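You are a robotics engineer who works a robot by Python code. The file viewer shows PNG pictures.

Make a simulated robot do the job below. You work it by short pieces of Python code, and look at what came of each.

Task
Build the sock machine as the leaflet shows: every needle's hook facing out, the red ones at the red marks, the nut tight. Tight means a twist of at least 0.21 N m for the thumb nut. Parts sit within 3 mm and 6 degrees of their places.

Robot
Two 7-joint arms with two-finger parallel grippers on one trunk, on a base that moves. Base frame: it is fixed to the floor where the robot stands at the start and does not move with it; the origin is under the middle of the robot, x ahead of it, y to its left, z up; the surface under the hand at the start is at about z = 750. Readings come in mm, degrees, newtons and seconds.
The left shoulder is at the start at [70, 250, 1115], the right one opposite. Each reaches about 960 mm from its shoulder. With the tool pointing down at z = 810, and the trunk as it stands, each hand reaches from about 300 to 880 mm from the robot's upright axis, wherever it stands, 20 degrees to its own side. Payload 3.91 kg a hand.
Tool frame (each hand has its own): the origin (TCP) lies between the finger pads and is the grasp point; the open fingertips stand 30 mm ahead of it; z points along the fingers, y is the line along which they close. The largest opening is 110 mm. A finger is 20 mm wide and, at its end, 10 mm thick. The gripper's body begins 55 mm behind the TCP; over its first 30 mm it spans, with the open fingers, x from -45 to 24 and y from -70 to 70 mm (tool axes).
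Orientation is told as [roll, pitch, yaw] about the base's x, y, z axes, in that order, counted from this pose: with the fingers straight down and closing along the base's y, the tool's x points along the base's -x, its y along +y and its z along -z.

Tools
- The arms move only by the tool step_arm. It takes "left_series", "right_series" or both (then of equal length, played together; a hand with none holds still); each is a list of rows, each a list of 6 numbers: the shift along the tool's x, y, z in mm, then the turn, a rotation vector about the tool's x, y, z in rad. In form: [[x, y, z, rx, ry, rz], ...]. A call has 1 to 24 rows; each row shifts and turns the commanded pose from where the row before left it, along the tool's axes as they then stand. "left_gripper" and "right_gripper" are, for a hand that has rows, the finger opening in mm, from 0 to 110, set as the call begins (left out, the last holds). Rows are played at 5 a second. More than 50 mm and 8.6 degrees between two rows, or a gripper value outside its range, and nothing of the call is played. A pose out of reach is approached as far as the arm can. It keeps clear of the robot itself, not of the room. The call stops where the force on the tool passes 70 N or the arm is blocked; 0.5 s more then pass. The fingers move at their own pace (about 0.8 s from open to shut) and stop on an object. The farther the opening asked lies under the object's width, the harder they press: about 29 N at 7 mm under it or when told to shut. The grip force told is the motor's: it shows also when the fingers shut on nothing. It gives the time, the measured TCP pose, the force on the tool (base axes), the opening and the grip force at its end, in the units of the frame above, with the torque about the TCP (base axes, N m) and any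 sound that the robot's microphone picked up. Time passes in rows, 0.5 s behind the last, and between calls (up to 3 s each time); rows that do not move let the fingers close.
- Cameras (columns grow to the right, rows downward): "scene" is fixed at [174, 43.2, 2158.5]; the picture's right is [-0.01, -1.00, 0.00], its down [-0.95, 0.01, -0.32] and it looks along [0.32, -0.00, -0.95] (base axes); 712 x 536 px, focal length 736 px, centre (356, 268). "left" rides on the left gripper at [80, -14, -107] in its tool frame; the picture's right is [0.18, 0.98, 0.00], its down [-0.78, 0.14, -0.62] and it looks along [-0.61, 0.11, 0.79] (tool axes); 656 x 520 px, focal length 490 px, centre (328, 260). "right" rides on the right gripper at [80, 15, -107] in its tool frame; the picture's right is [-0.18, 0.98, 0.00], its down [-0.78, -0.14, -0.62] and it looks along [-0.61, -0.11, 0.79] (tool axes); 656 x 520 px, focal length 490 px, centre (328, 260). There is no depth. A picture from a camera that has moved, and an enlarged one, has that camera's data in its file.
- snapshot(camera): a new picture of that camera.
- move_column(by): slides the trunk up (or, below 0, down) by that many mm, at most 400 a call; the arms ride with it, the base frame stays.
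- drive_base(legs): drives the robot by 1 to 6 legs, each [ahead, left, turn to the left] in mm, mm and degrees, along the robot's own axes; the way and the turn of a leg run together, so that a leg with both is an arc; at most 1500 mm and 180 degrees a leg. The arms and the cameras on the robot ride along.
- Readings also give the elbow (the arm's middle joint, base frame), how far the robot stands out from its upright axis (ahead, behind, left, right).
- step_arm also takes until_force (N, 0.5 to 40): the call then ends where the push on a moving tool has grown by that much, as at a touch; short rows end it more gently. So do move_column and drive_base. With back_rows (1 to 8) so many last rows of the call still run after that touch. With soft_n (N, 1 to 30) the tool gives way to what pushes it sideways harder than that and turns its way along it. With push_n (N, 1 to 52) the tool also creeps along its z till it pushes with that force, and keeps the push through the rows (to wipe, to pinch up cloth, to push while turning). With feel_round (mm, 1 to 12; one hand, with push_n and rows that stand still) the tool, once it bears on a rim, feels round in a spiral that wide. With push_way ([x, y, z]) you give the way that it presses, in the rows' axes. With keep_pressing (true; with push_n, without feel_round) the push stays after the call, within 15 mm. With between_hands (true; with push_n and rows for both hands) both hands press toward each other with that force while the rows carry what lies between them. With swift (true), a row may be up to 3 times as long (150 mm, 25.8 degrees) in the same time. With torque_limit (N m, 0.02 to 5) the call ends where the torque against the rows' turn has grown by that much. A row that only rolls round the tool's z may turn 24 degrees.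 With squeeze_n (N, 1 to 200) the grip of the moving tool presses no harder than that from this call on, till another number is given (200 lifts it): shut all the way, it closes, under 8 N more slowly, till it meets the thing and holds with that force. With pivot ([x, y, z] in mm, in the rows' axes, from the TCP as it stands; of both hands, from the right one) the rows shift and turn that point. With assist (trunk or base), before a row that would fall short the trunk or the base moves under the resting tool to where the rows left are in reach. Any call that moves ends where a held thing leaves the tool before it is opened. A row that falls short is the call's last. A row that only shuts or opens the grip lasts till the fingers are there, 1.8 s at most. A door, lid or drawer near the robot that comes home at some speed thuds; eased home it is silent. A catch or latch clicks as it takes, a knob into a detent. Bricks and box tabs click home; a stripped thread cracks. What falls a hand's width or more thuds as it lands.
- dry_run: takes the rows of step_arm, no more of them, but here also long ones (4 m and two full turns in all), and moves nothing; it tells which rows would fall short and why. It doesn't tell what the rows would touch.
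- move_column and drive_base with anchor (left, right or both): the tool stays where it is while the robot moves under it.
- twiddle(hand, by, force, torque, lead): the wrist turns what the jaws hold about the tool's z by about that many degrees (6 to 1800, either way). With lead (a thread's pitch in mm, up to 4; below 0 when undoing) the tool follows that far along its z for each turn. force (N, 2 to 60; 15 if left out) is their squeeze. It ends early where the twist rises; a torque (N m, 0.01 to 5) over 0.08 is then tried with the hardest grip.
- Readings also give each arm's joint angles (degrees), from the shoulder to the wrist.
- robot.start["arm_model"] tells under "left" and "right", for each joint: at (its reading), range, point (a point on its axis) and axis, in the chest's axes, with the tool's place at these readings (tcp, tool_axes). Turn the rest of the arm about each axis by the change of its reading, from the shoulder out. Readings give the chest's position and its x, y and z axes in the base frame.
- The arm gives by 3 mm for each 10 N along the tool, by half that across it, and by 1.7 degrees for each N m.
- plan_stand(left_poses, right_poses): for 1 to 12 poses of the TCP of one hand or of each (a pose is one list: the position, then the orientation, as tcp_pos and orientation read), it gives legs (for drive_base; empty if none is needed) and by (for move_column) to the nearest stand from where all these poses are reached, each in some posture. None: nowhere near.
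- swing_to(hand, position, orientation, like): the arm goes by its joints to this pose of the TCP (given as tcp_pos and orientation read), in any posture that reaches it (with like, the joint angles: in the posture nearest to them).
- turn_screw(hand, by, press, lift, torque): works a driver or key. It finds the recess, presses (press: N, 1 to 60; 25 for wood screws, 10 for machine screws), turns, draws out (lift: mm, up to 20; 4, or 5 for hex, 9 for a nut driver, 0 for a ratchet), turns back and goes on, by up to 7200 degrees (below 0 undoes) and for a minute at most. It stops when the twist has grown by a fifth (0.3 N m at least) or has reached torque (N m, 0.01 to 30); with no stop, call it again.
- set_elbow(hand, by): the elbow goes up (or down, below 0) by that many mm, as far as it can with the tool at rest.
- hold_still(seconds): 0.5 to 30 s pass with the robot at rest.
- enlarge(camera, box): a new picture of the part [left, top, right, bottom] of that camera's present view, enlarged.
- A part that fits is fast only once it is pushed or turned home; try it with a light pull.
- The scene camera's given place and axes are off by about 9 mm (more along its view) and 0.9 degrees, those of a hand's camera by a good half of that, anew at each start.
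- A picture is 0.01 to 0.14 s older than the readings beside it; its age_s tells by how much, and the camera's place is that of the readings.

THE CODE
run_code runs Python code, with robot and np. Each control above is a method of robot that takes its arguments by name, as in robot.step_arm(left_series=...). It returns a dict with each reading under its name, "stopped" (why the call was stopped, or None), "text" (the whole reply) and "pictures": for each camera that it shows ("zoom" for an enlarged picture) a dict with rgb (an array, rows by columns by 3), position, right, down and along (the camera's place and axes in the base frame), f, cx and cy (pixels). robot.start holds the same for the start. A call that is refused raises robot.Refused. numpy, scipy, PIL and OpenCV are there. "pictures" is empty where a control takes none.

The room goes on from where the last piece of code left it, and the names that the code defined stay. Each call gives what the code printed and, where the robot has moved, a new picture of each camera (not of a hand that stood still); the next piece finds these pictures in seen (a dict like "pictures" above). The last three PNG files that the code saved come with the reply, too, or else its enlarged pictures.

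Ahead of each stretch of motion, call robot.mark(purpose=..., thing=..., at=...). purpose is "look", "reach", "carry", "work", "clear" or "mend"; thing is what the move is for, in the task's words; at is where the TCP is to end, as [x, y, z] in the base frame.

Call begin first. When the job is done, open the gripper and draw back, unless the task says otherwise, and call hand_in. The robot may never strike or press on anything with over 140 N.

Request:
begin()

```text
The code runs in /workdir/runs/start0.
time: 0.0
left_tcp_pos: [562.7, 256.2, 1106.5]
left_orientation: [0.0, 0.1, 0.0]
left_wrist_force: [-0.3, -0.8, -0.2]
left_wrist_torque: [-0.01, 0.0, -0.01]
left_gripper_width: 110.0
left_grasp_force: 0.1
left_joint angles: [92.9, 45.9, -65.8, 101.0, 97.4, -115.2, 57.2]
left_elbow: [365.1, 525.4, 1136.6]
right_tcp_pos: [484.7, -126.8, 1008.7]
right_orientation: [-0.1, 0.1, -0.1]
right_wrist_force: [0.6, -0.3, 0.3]
right_wrist_torque: [0.01, -0.01, 0.0]
right_gripper_width: 109.8
right_grasp_force: 0.0
right_joint angles: [84.7, 36.6, -70.1, 117.2, -86.2, 106.9, -99.5]
right_elbow: [402.2, -473.6, 1090.3]
trunk travel left (down, up): [-550.0, 390.0]
robot x, y, heading: [-1.3, 1.6, 0.3]
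stands out: [619.0, 290.0, 608.0, 551.0]
chest position: [5.0, -0.4, 1115.0]
chest axes: [[1.0, 0.0, -0.004], [0.0, 1.0, -0.0004], [0.004, 0.0004, 1.0]]
at 0 s; pictures: scene, right, left
```

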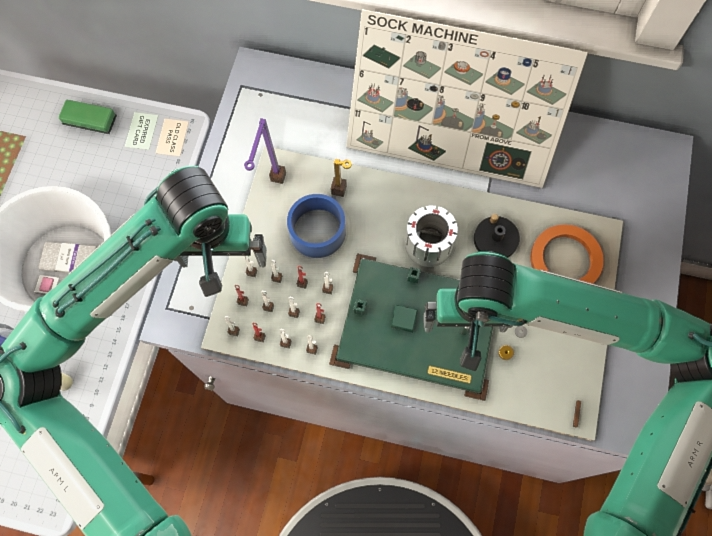

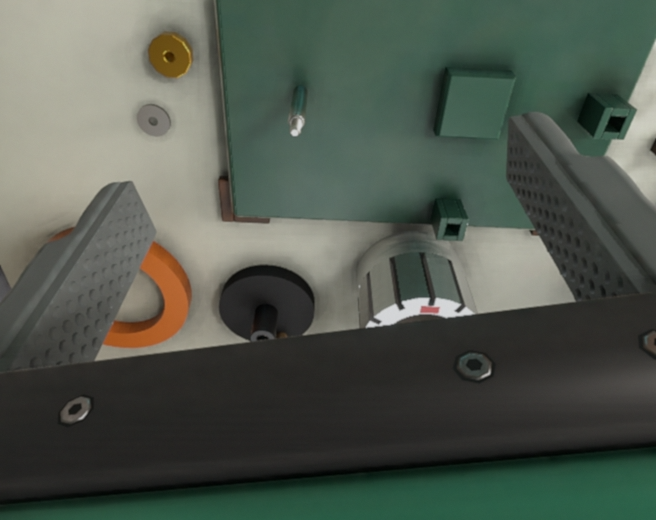

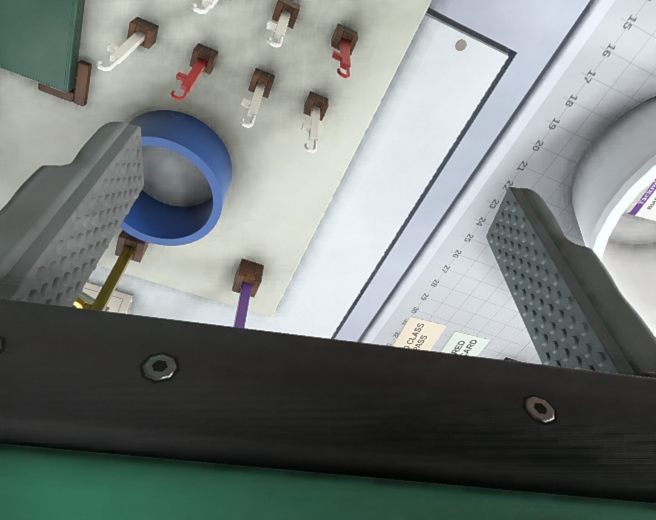

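```python
from PIL import Image
import pickle
print(robot.start.keys())
for k,v in robot.start['pictures'].items():
    print(k,{a:b for a,b in v.items() if a!='rgb'})
print(robot.start['arm_model'])
def save(p,name):
    Image.fromarray(np.asarray(p['rgb']).astype(np.uint8)).save(name)
r=robot.enlarge(camera='scene',box=[340,0,600,196])
print(r['text'])
p=r['pictures']['zoom']; print({a:b for a,b in p.items() if a!='rgb'}, p['rgb'].shape)
save(p,'leaf.png')
```

```text
dict_keys(['stopped', 'text', 'time', 'left_tcp_pos', 'left_orientation', 'left_wrist_force', 'left_wrist_torque', 'left_gripper_width', 'left_grasp_force', 'left_joint angles', 'left_elbow', 'right_tcp_pos', 'right_orientation', 'right_wrist_force', 'right_wrist_torque', 'right_gripper_width', 'right_grasp_force', 'right_joint angles', 'right_elbow', 'trunk travel left (down, up)', 'robot x, y, heading', 'stands out', 'chest position', 'chest axes', 'pictures', 'arm_model'])
scene {'position': array([ 174. ,   43.2, 2158.5]), 'right': array([-0.0075, -1.    ,  0.    ]), 'down': array([-0.9466,  0.0071, -0.3224]), 'along': array([ 0.3224, -0.0024, -0.9466]), 'f': 736.3, 'cx': 356.0, 'cy': 268.0, 'age_s': 0.018}
right {'position': array([ 403.7, -112.5, 1114.4]), 'right': array([ 1.787e-01,  9.839e-01, -7.000e-04]), 'down': array([ 0.7752, -0.1405,  0.6158]), 'along': array([ 0.6058, -0.1106, -0.7879]), 'f': 489.5, 'cx': 328.0, 'cy': 260.0, 'age_s': 0.032}
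left {'position': array([ 482.5,  240.2, 1212.3]), 'right': array([-0.1779,  0.984 , -0.0012]), 'down': array([0.7761, 0.1411, 0.6146]), 'along': array([ 0.605 ,  0.1084, -0.7888]), 'f': 489.5, 'cx': 328.0, 'cy': 260.0, 'age_s': 0.044}
{'left': {'at': [92.85, 45.85, -65.77, 100.98, 97.35, -115.24, 57.17], 'range': [[-66.0, 170.0], [-23.0, 147.0], [-147.0, 147.0], [2.0, 144.0], [-164.0, 164.0], [-115.0, 115.0], [-172.0, 172.0]], 'point': [[65.5, 174.0, 0.7], [65.5, 249.6, 0.7], [149.0, 335.7, 5.2], [356.3, 523.9, 24.7], [430.1, 445.5, 77.9], [552.7, 254.2, 186.0], [553.1, 254.3, 131.0]], 'axis': [[0.0, -1.0, -0.0004], [-0.0538, -0.0004, 0.9986], [-0.6955, -0.7176, -0.0377], [0.3431, -0.2855, -0.8949], [-0.4874, 0.7603, -0.4294], [-0.8403, -0.5421, -0.0062], [-0.007, -0.0006, 1.0]], 'slides': [False, False, False, False, False, False, False], 'tcp': [554.0, 254.4, -4.0], 'tool_axes': [[-1.0, 0.0, -0.007], [0.0, 1.0, 0.0006], [0.007, 0.0006, -1.0]]}, 'right': {'at': [84.71, 36.58, -70.06, 117.22, -86.24, 106.86, -99.53], 'range': [[-66.0, 170.0], [-23.0, 147.0], [-147.0, 147.0], [2.0, 144.0], [-164.0, 164.0], [-115.0, 115.0], [-172.0, 172.0]], 'point': [[65.5, -174.8, 0.5], [65.5, -250.4, 0.5], [161.5, -321.9, -8.0], [397.2, -473.7, -22.1], [435.5, -365.6, 13.7], [475.0, -128.2, 86.9], [475.4, -128.2, 31.9]], 'axis': [[0.0, -1.0, -0.0004], [-0.0883, 0.0004, -0.9961], [0.7999, -0.5959, -0.0711], [-0.1195, -0.2742, 0.9542], [0.1571, 0.9438, 0.2909], [-0.9861, 0.1663, -0.0069], [0.007, -0.0002, -1.0]], 'slides': [False, False, False, False, False, False, False], 'tcp': [476.3, -128.2, -103.1], 'tool_axes': [[-1.0, 0.0006, -0.007], [0.0006, 1.0, -0.0002], [0.007, -0.0002, -1.0]]}}
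2.73 times; it has an f, cx and cy of its own
{'position': array([ 174. ,   43.2, 2158.5]), 'right': array([-0.0075, -1.    ,  0.    ]), 'down': array([-0.9466,  0.0071, -0.3224]), 'along': array([ 0.3224, -0.0024, -0.9466]), 'f': 2013.6, 'cx': 44.2, 'cy': 732.9, 'age_s': 0.018} (536, 712, 3)
at 0 s; pictures: leaf.png
```

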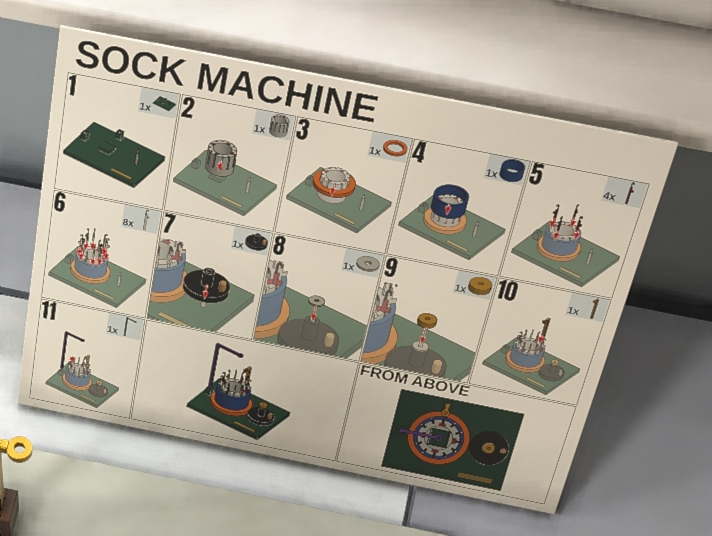

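```python
Z={}
def zoom(cam,box,name,scale=1):
    r=robot.enlarge(camera=cam,box=box)
    p=r['pictures']['zoom']; Z[name]=p
    im=Image.fromarray(np.asarray(p['rgb']).astype(np.uint8))
    if scale!=1: im=im.resize((int(im.width*scale),int(im.height*scale)),Image.LANCZOS)
    im.save(name+'.png')
    return p
zoom('scene',[355,22,455,97],'l1',1.5)
zoom('scene',[435,35,535,110],'l2',1.5)
zoom('scene',[490,48,590,123],'l3',1.5)
```

```text
at 0 s; pictures: l1.png, l2.png, l3.png
```

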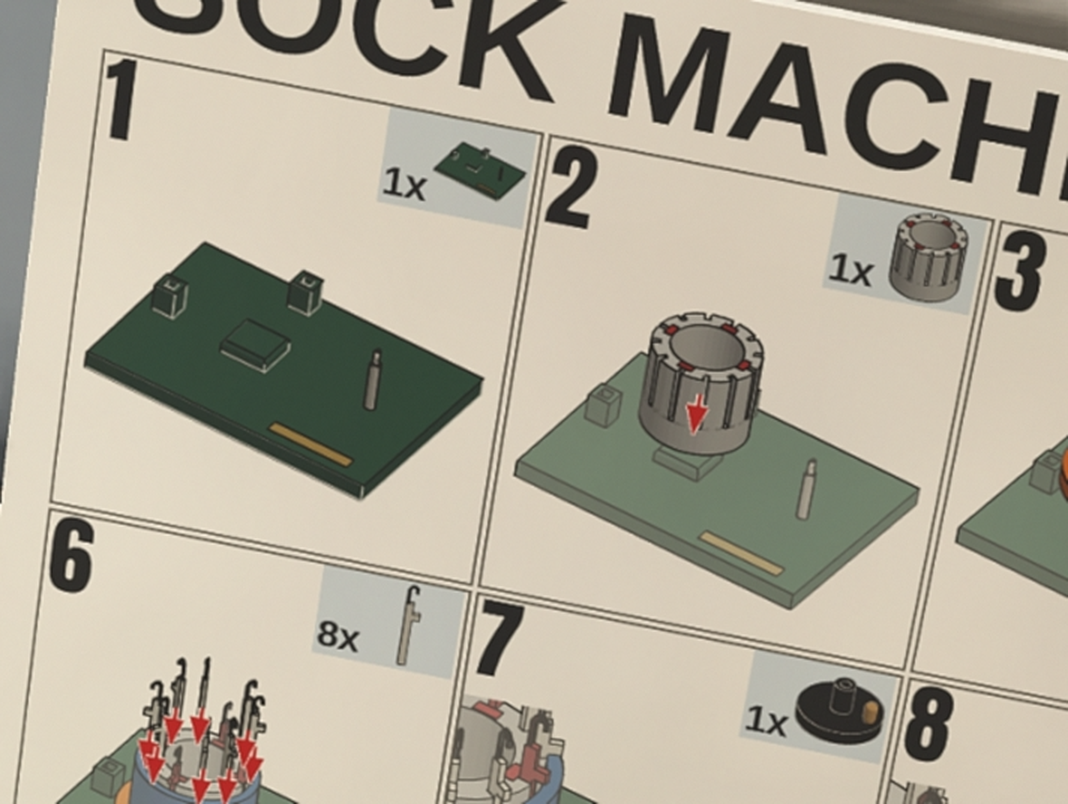

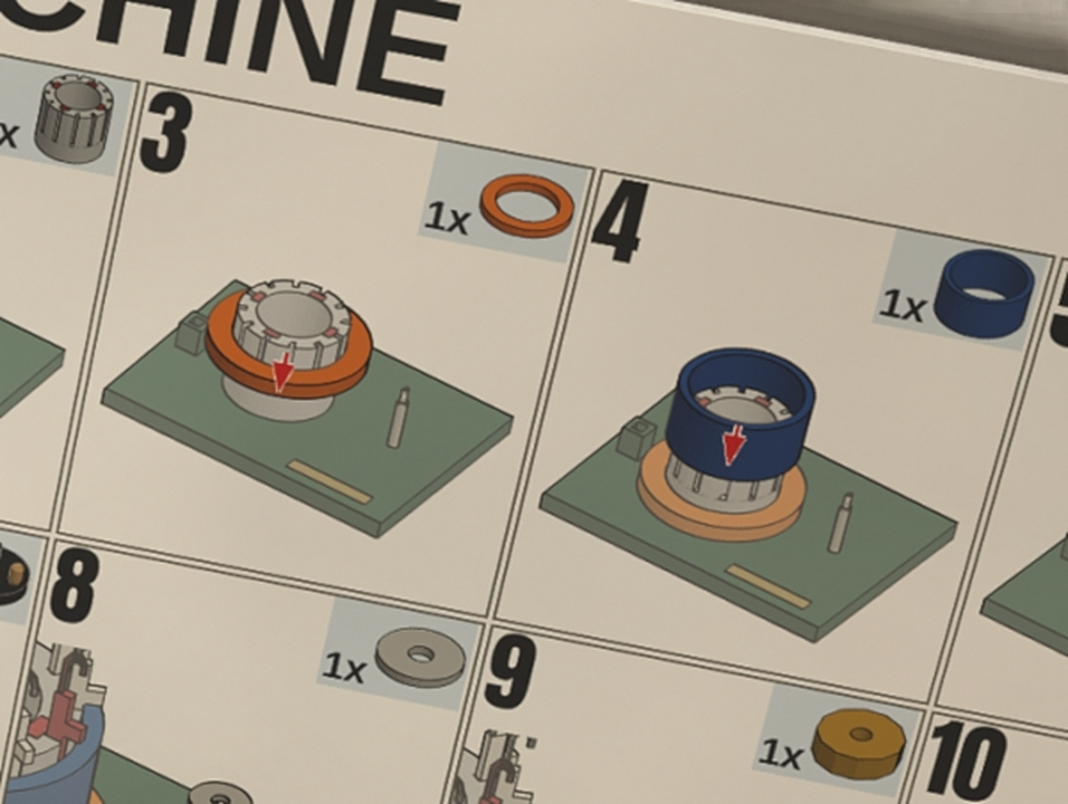

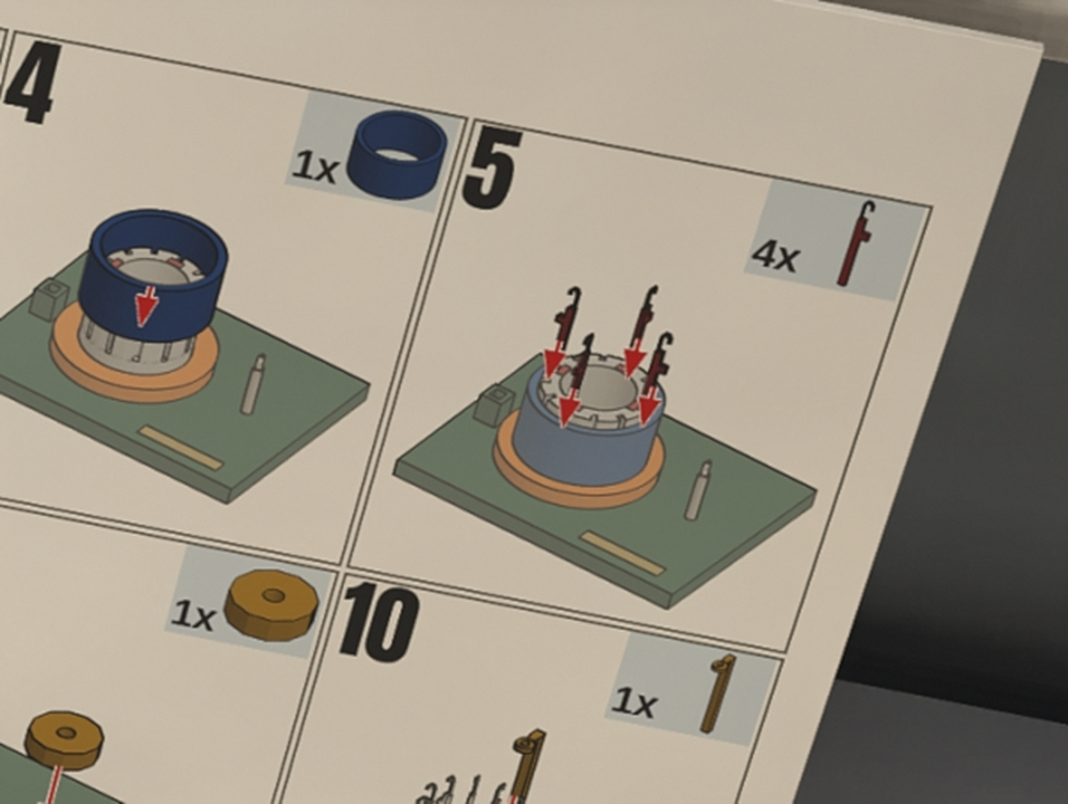

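```python
zoom('scene',[345,65,445,140],'l4',1.5)
zoom('scene',[430,85,530,160],'l5',1.5)
zoom('scene',[460,115,560,190],'l6',1.5)
```

```text
at 0 s; pictures: l4.png, l5.png, l6.png
```

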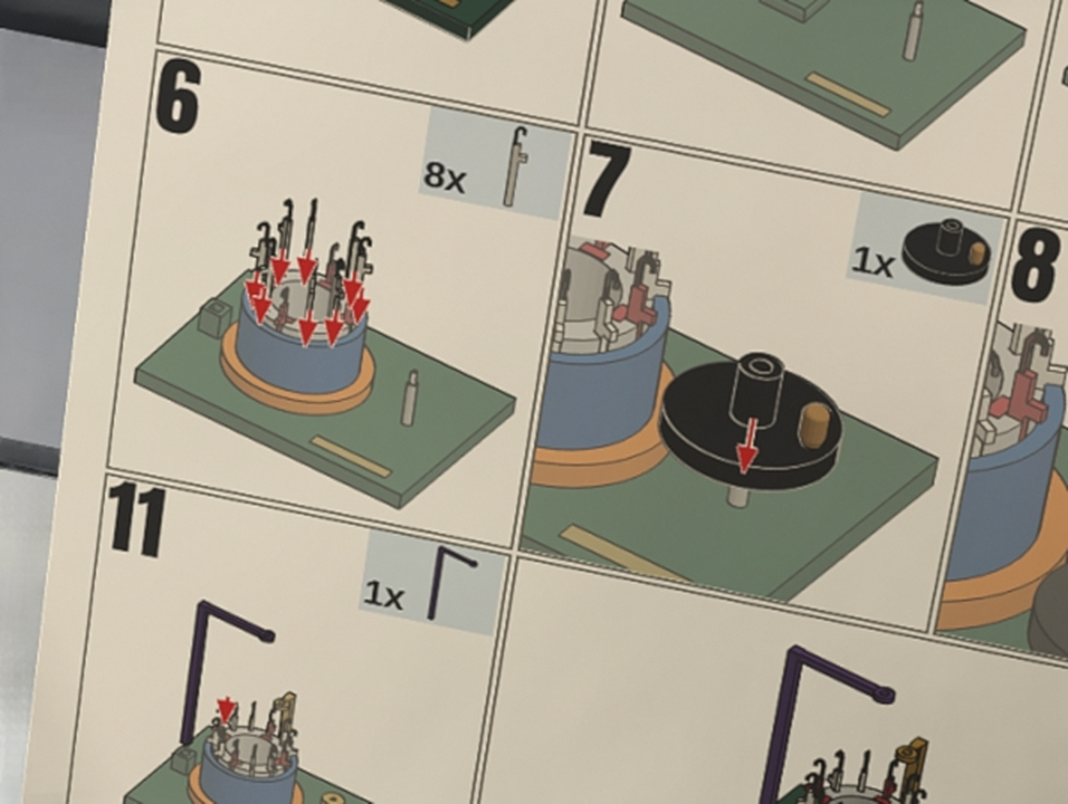

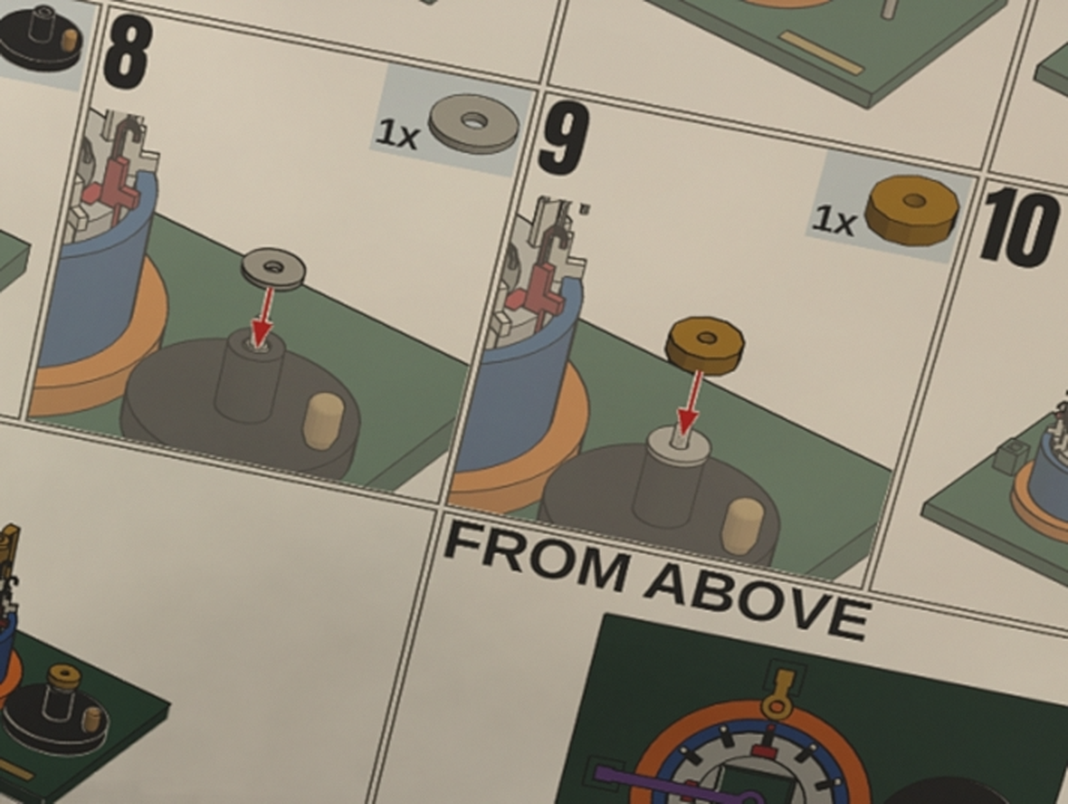

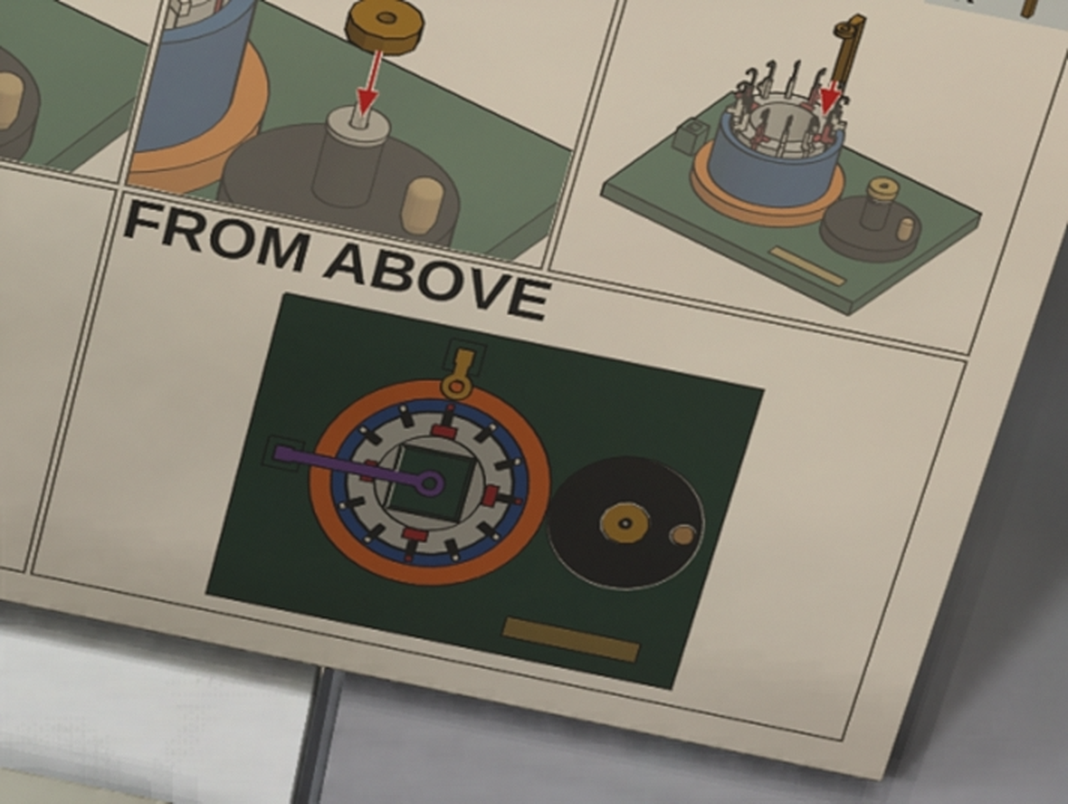

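```python
zoom('scene',[375,110,475,185],'l7',1.5)
zoom('scene',[215,245,345,365],'needles',1.7)
zoom('scene',[230,105,390,265],'mast',1.7)
```

```text
at 0 s; pictures: l7.png, needles.png, mast.png
```

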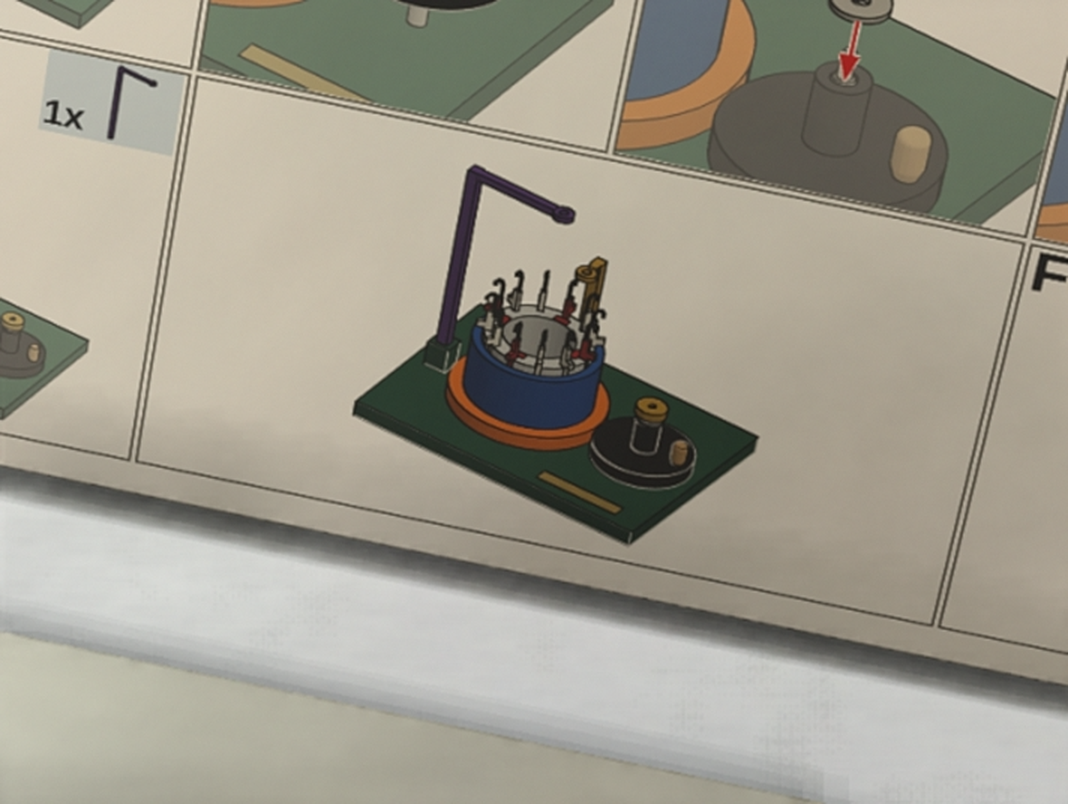

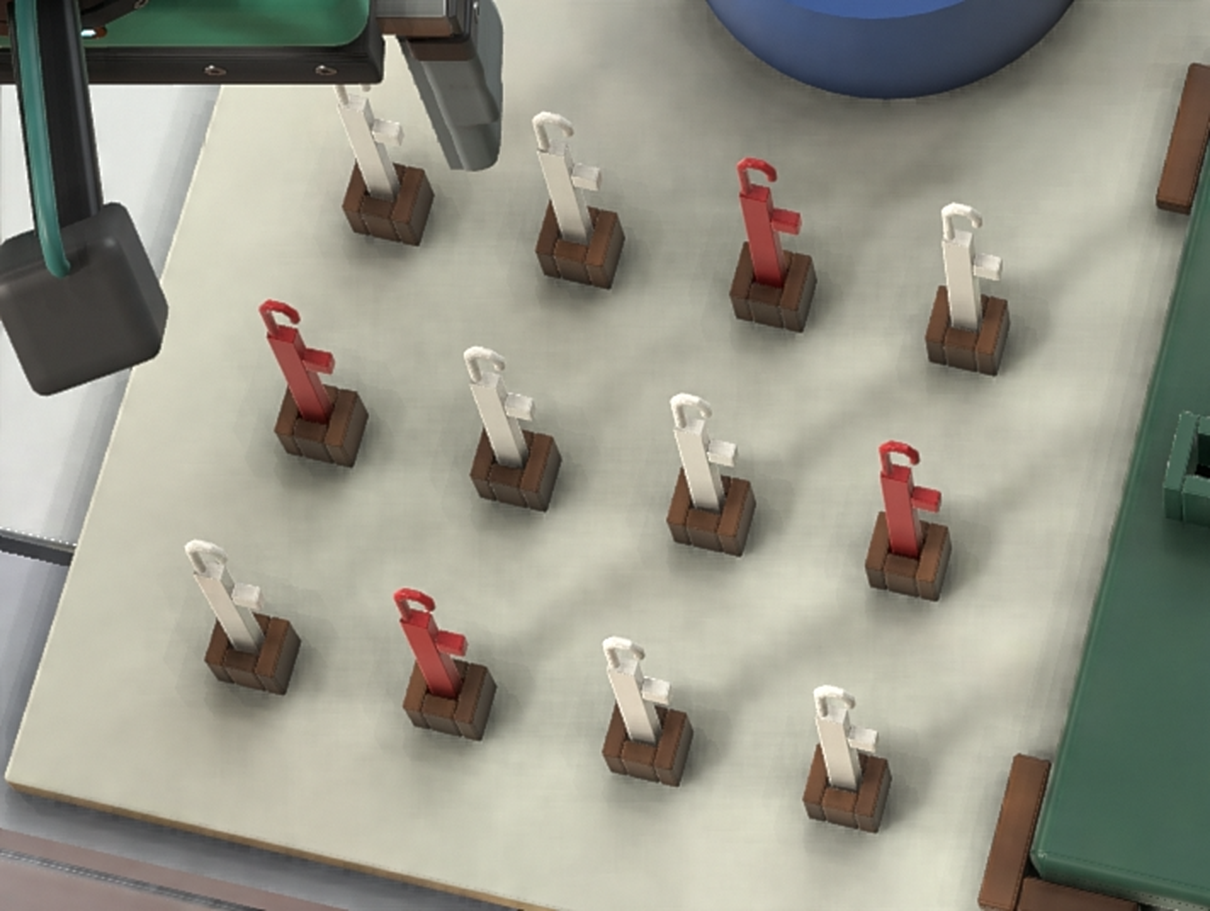

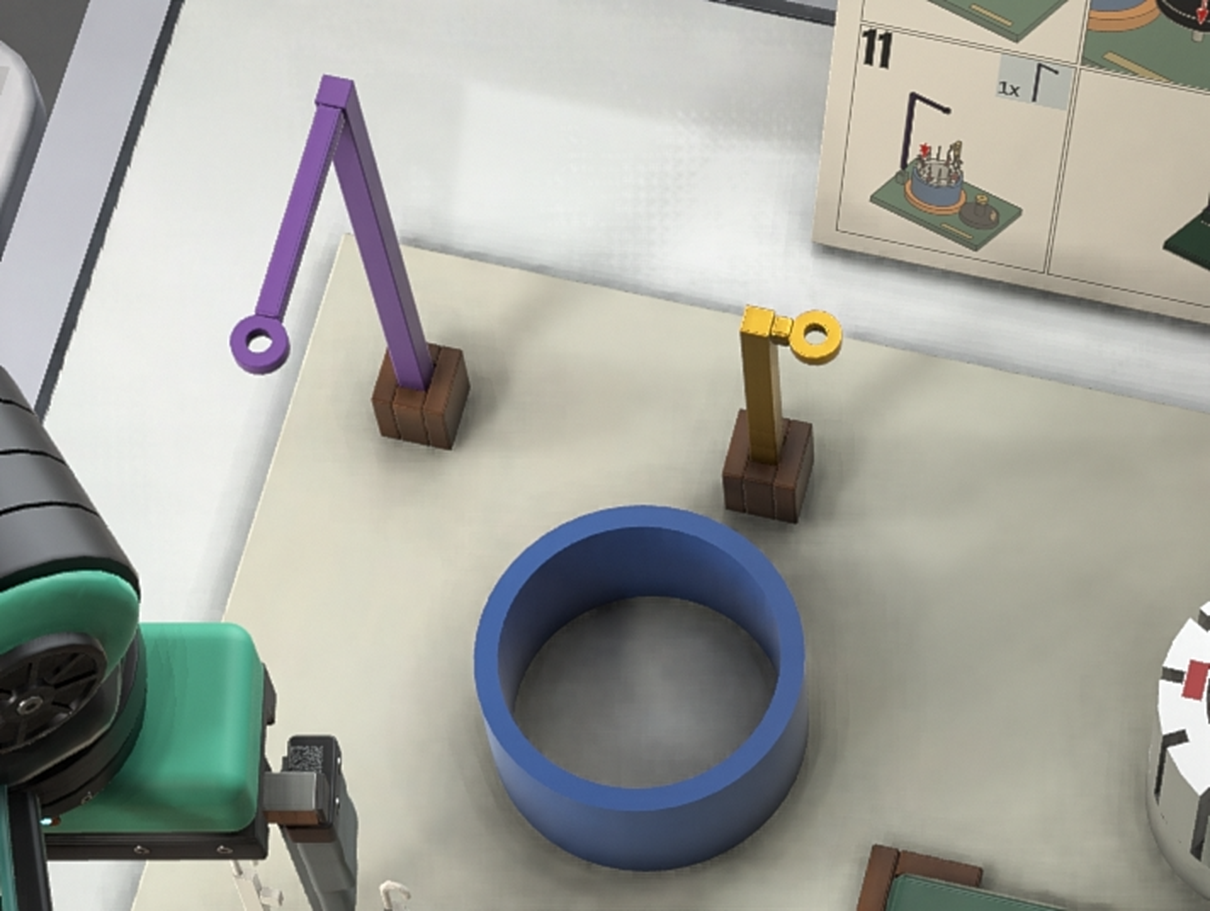

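```python
zoom('scene',[385,195,505,285],'cyl',1.5)
zoom('scene',[465,205,615,305],'ring',1.5)
zoom('scene',[320,245,540,410],'plate',1.5)
```

```text
at 0 s; pictures: cyl.png, ring.png, plate.png
```

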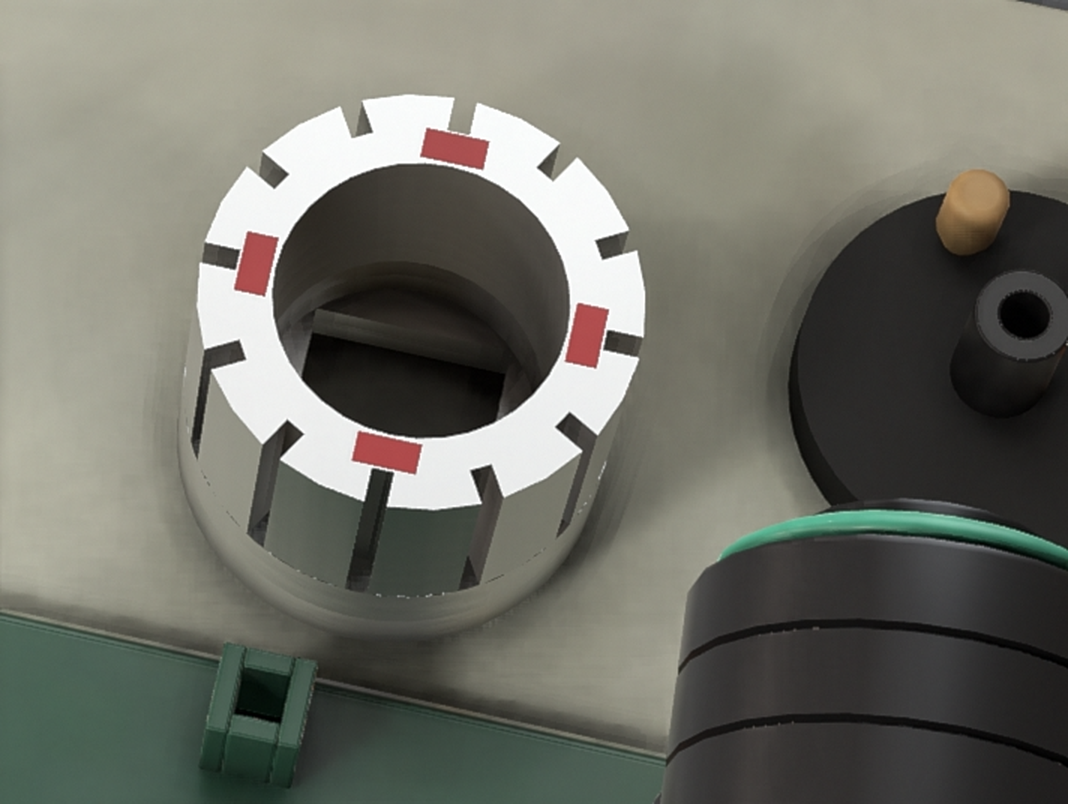

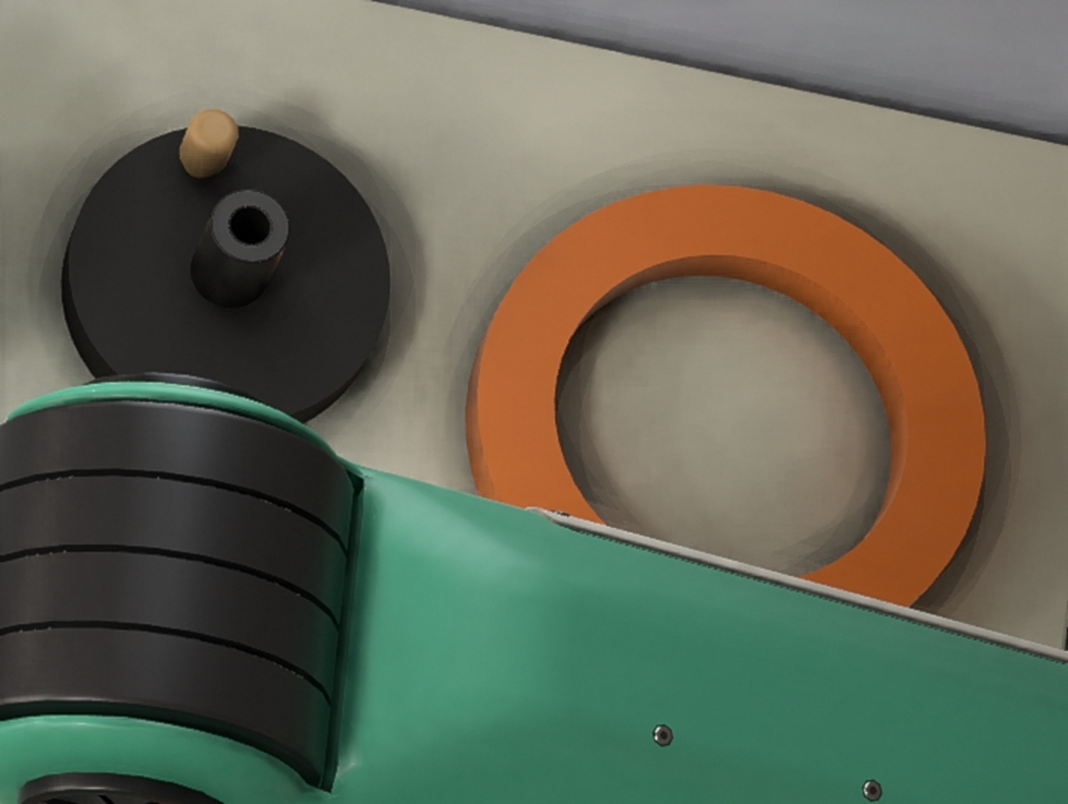

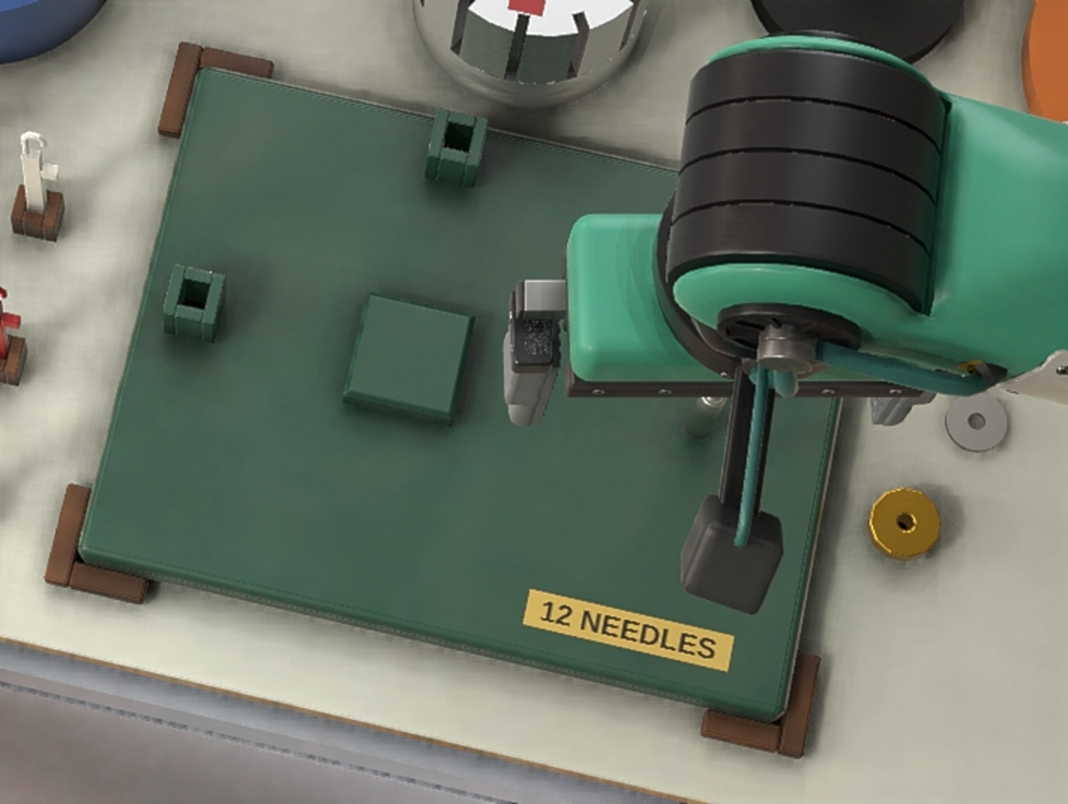

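```python
zoom('right',[400,40,656,260],'r1',1.5)
zoom('right',[110,10,370,230],'r2',1.5)
zoom('left',[80,0,380,240],'le1',1.5)
```

```text
at 0 s; pictures: r1.png, r2.png, le1.png
```

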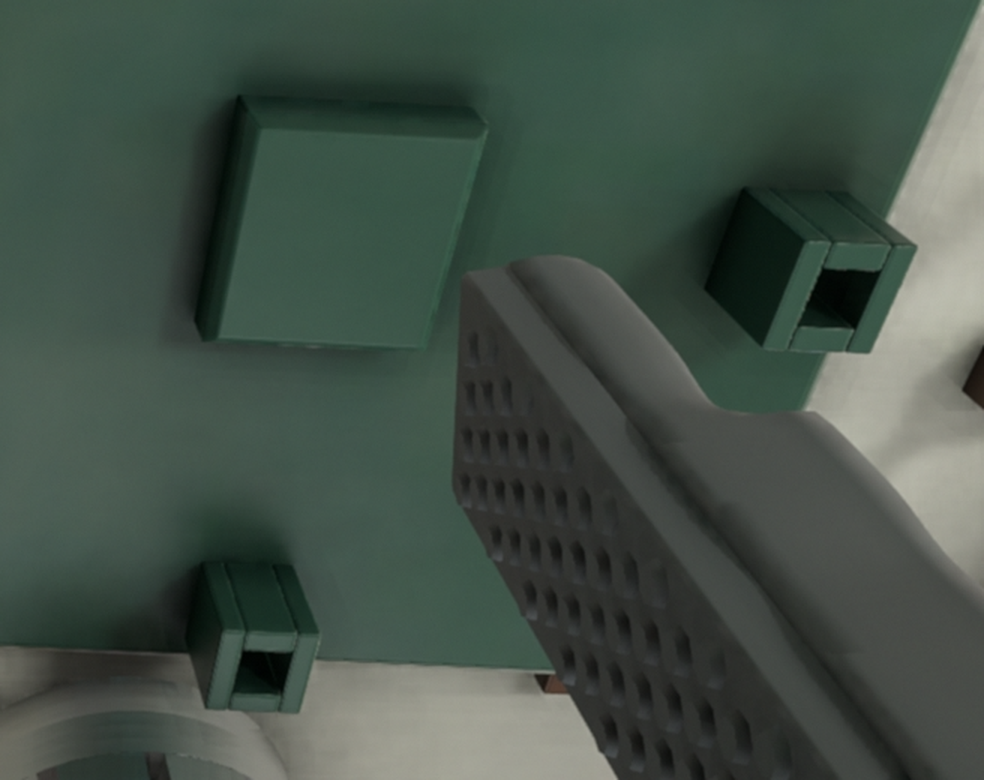

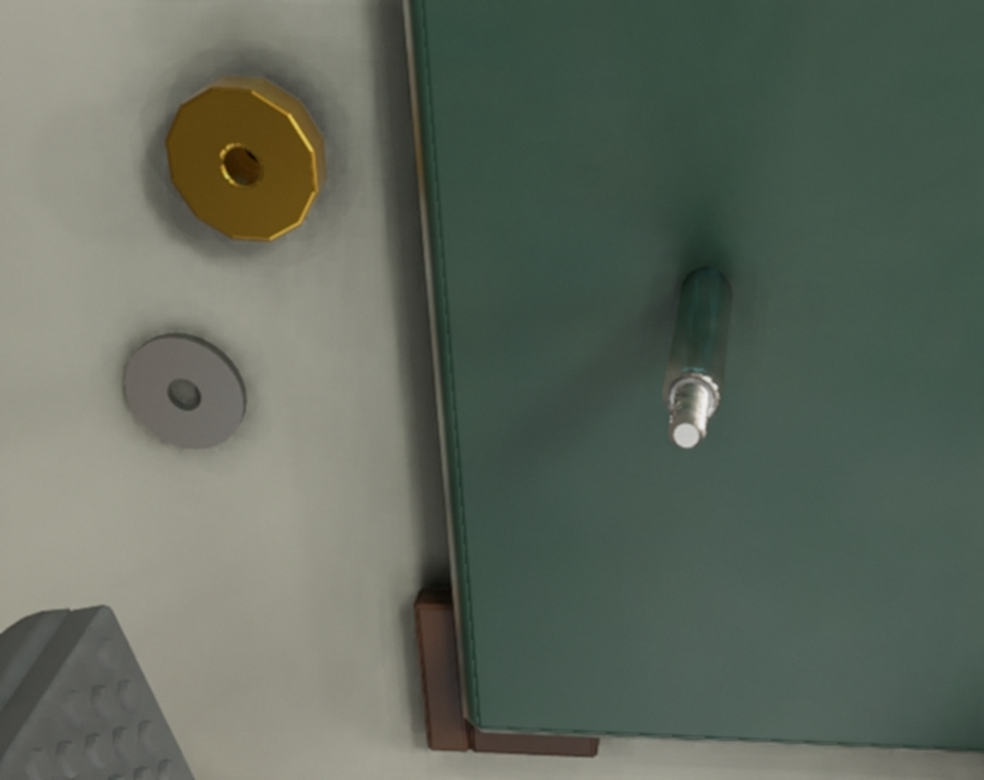

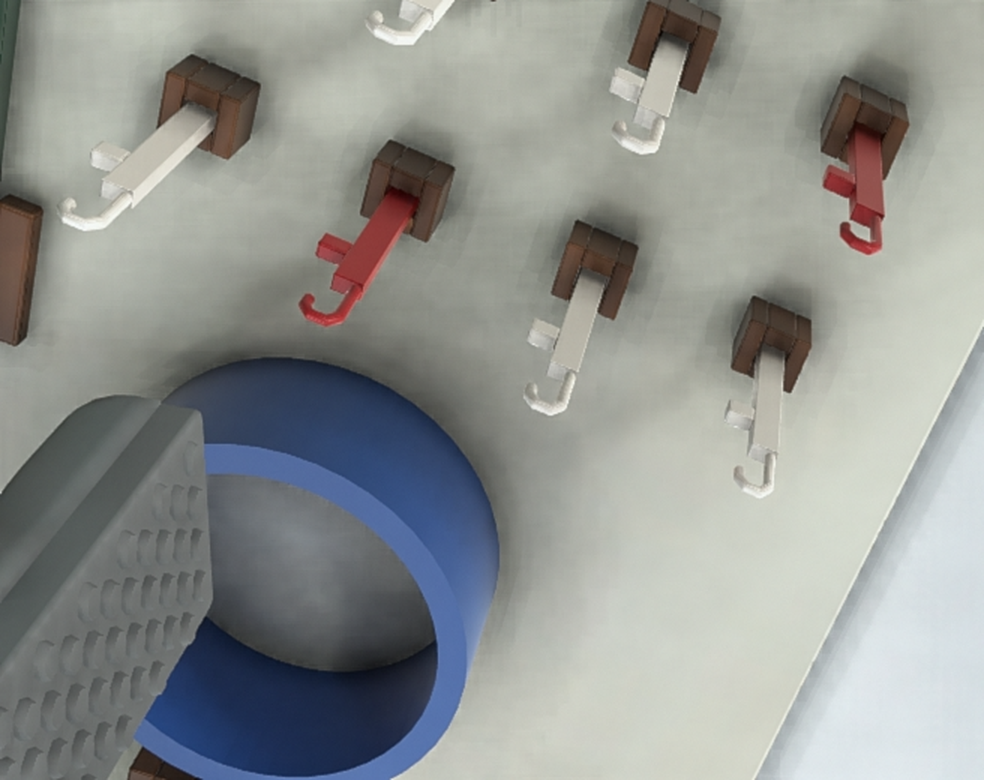

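```python
zoom('scene',[480,310,630,450],'s_r',1.2)
zoom('right',[200,180,500,350],'r3',1.5)
zoom('left',[50,100,300,340],'le2',1.5)
```

```text
at 0 s; pictures: s_r.png, r3.png, le2.png
```

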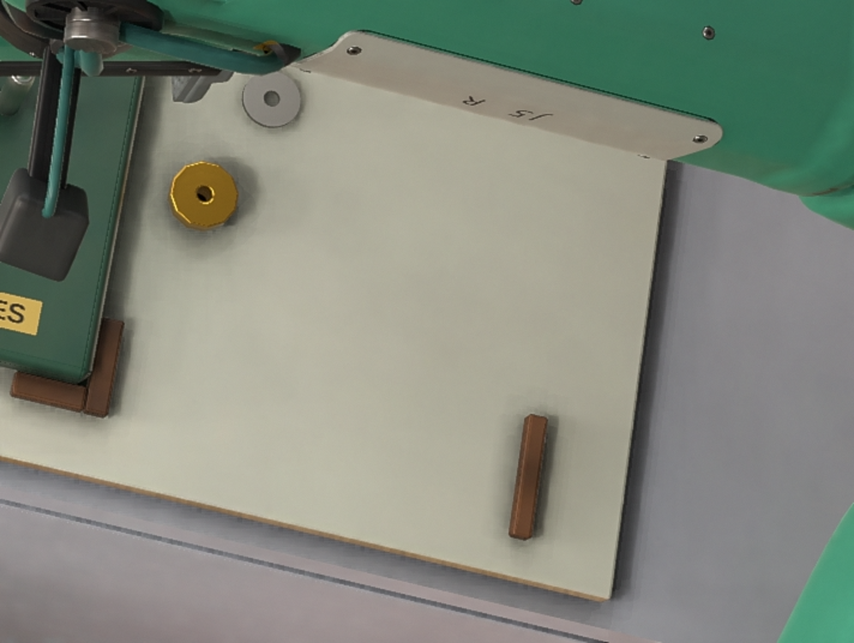

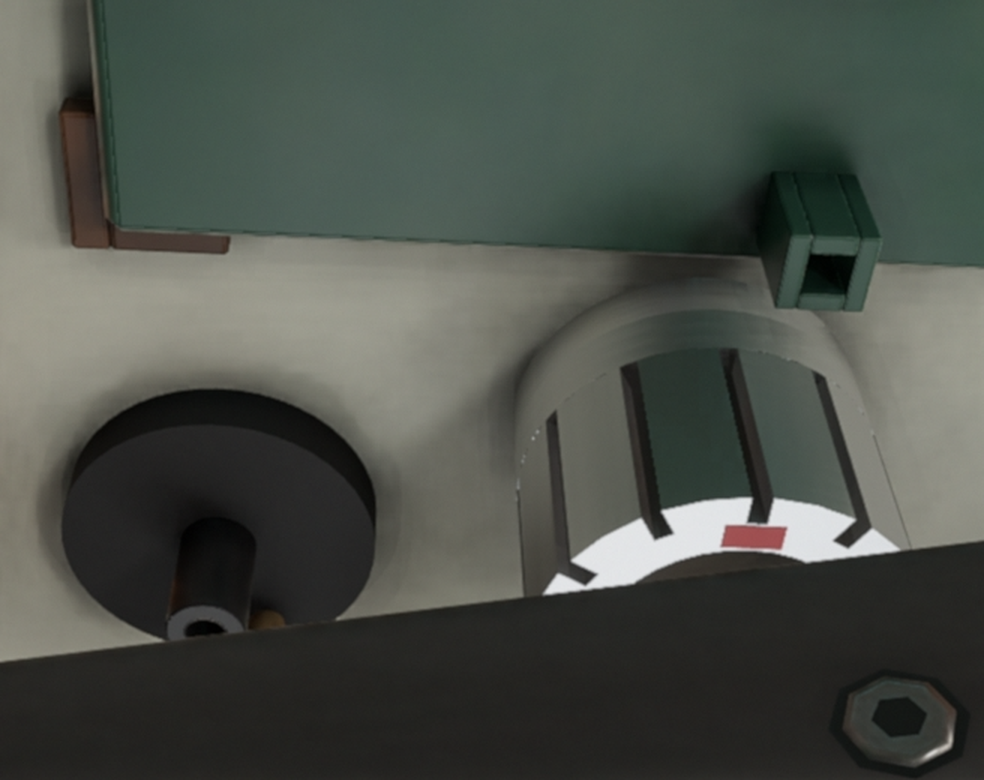

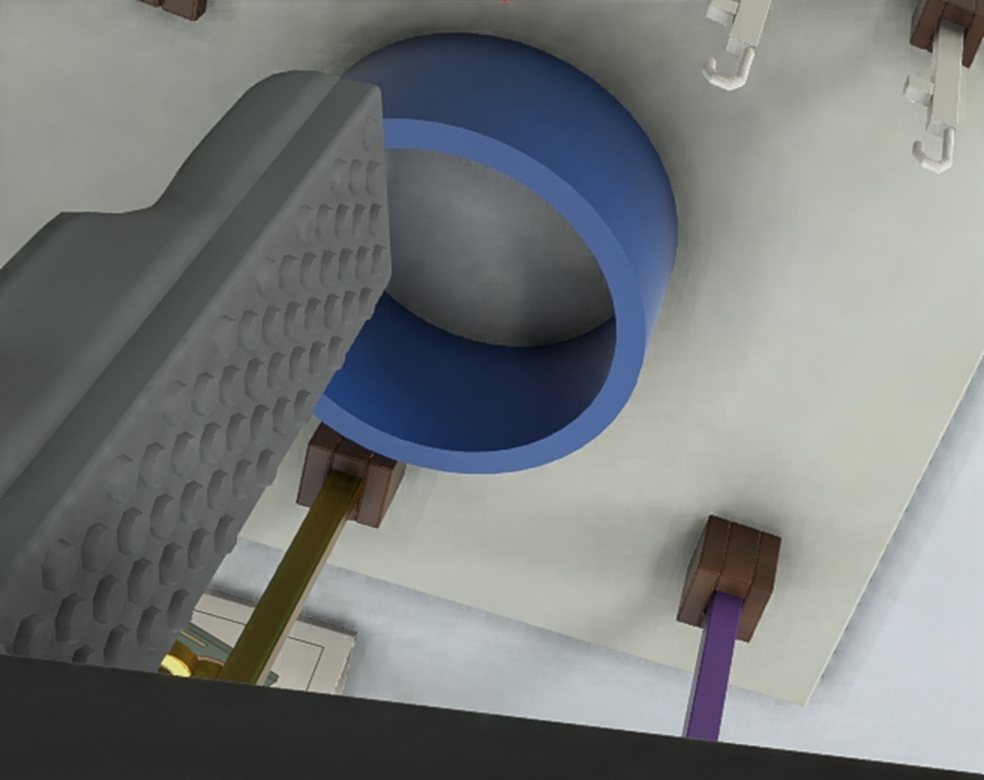

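```python
import cv2, json
from scipy.spatial.transform import Rotation as Rot
from scipy.optimize import least_squares
np.set_printoptions(precision=2,suppress=True,linewidth=160)
for n,s in dict(l1=1.5,needles=1.7,mast=1.7,cyl=1.5,ring=1.5,plate=1.5,r1=1.5,r2=1.5,le1=1.5,s_r=1.2,r3=1.5,le2=1.5).items(): Z[n]['s']=s
for n in ['needles','mast','cyl','ring','plate','s_r']: Z[n]['cam']='scene'
for n in ['r1','r2','r3']: Z[n]['cam']='right'
for n in ['le1','le2']: Z[n]['cam']='left'
CAL={'scene':np.zeros(6),'left':np.zeros(6),'right':np.zeros(6)}
def zoom(cam,box,name,scale=1.5,show=True):
    r=robot.enlarge(camera=cam,box=[float(b) for b in box])
    p=dict(r['pictures']['zoom']); p['s']=scale; p['cam']=cam; Z[name]=p
    if show: img(name).save(name+'.png')
    return p
def img(name):
    p=Z[name]; im=Image.fromarray(np.asarray(p['rgb']).astype(np.uint8))
    if p['s']!=1: im=im.resize((int(round(im.width*p['s'])),int(round(im.height*p['s']))),Image.LANCZOS)
    return im
def campose(p,cal=None):
    c=(cal or CAL)[p['cam']]
    R=np.stack([p['right'],p['down'],p['along']],1)
    u,_,vt=np.linalg.svd(R); R=u@vt
    return np.array(p['position'])+R@c[:3], R@Rot.from_rotvec(np.radians(c[3:])).as_matrix()
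def proj(name,X,cal=None):
    p=Z[name]; o,R=campose(p,cal); q=(np.asarray(X,float)-o)@R
    return np.stack([p['cx']+p['f']*q[...,0]/q[...,2],p['cy']+p['f']*q[...,1]/q[...,2]],-1)*p['s']
def ray(name,u,v,cal=None):
    p=Z[name]; o,R=campose(p,cal); d=R@np.array([(u/p['s']-p['cx'])/p['f'],(v/p['s']-p['cy'])/p['f'],1]); return o,d/np.linalg.norm(d)
def onz(name,u,v,z):
    o,d=ray(name,u,v); return o+d*(z-o[2])/d[2]
def tri(obs):
    A=np.zeros((3,3));b=np.zeros(3)
    for n,u,v in obs:
        o,d=ray(n,u,v); M=np.eye(3)-np.outer(d,d); A+=M;b+=M@o
    X=np.linalg.solve(A,b)
    return X,[round(float(np.linalg.norm(np.cross(X-ray(n,u,v)[0],ray(n,u,v)[1]))),2) for n,u,v in obs]
for k,o in dict(sA=[('cyl',263,695),('r1',262,672)],sB=[('plate',195,293),('r1',838,298)],b1=[('plate',370,294),('r1',427,347)],b2=[('plate',474,316),('r1',216,340)],b3=[('plate',452,414),('r1',260,128)],b4=[('plate',345,392),('r1',486,137)],nut=[('s_r',204,194),('r2',241,164)],wash=[('s_r',271,99),('r2',184,394)],post=[('plate',712,402),('r2',686,435)],mark=[('cyl',387,452),('r3',754,538)],hook=[('needles',755,161),('le1',325,322)],hook2=[('needles',275,303),('le1',867,250)],corner=[('mast',345,235),('le2',806,705)]).items():
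    print(k,*tri(o))
zoom('scene',[270,255,340,325],'n6a',1.8)
zoom('left',[150,30,260,117],'n6l',1.6)
zoom('scene',[350,285,440,345],'boss6',1.6)
```

```text
sA [610.41 -66.61 836.25] [5.21, 5.21]
sB [549.31  33.38 836.31] [2.01, 2.01]
b1 [549.09 -33.32 831.54] [2.94, 2.94]
b2 [536.82 -71.52 841.68] [3.6, 3.6]
b3 [498.51 -63.12 848.99] [1.15, 1.15]
b4 [512.11 -24.11 831.73] [0.75, 0.75]
nut [ 494.79 -265.72  683.21] [1.86, 1.86]
wash [ 533.01 -289.89  713.88] [4.94, 4.94]
post [ 486.25 -146.56  916.04] [4.52, 4.52]
mark [655.29 -90.55 865.22] [6.11, 6.11]
hook [634.58 147.9  830.18] [3.63, 3.63]
hook2 [629.54 283.92 722.65] [1.17, 1.17]
corner [926.28 239.83 763.57] [8.02, 8.02]
at 0 s; pictures: n6a.png, n6l.png, boss6.png
```

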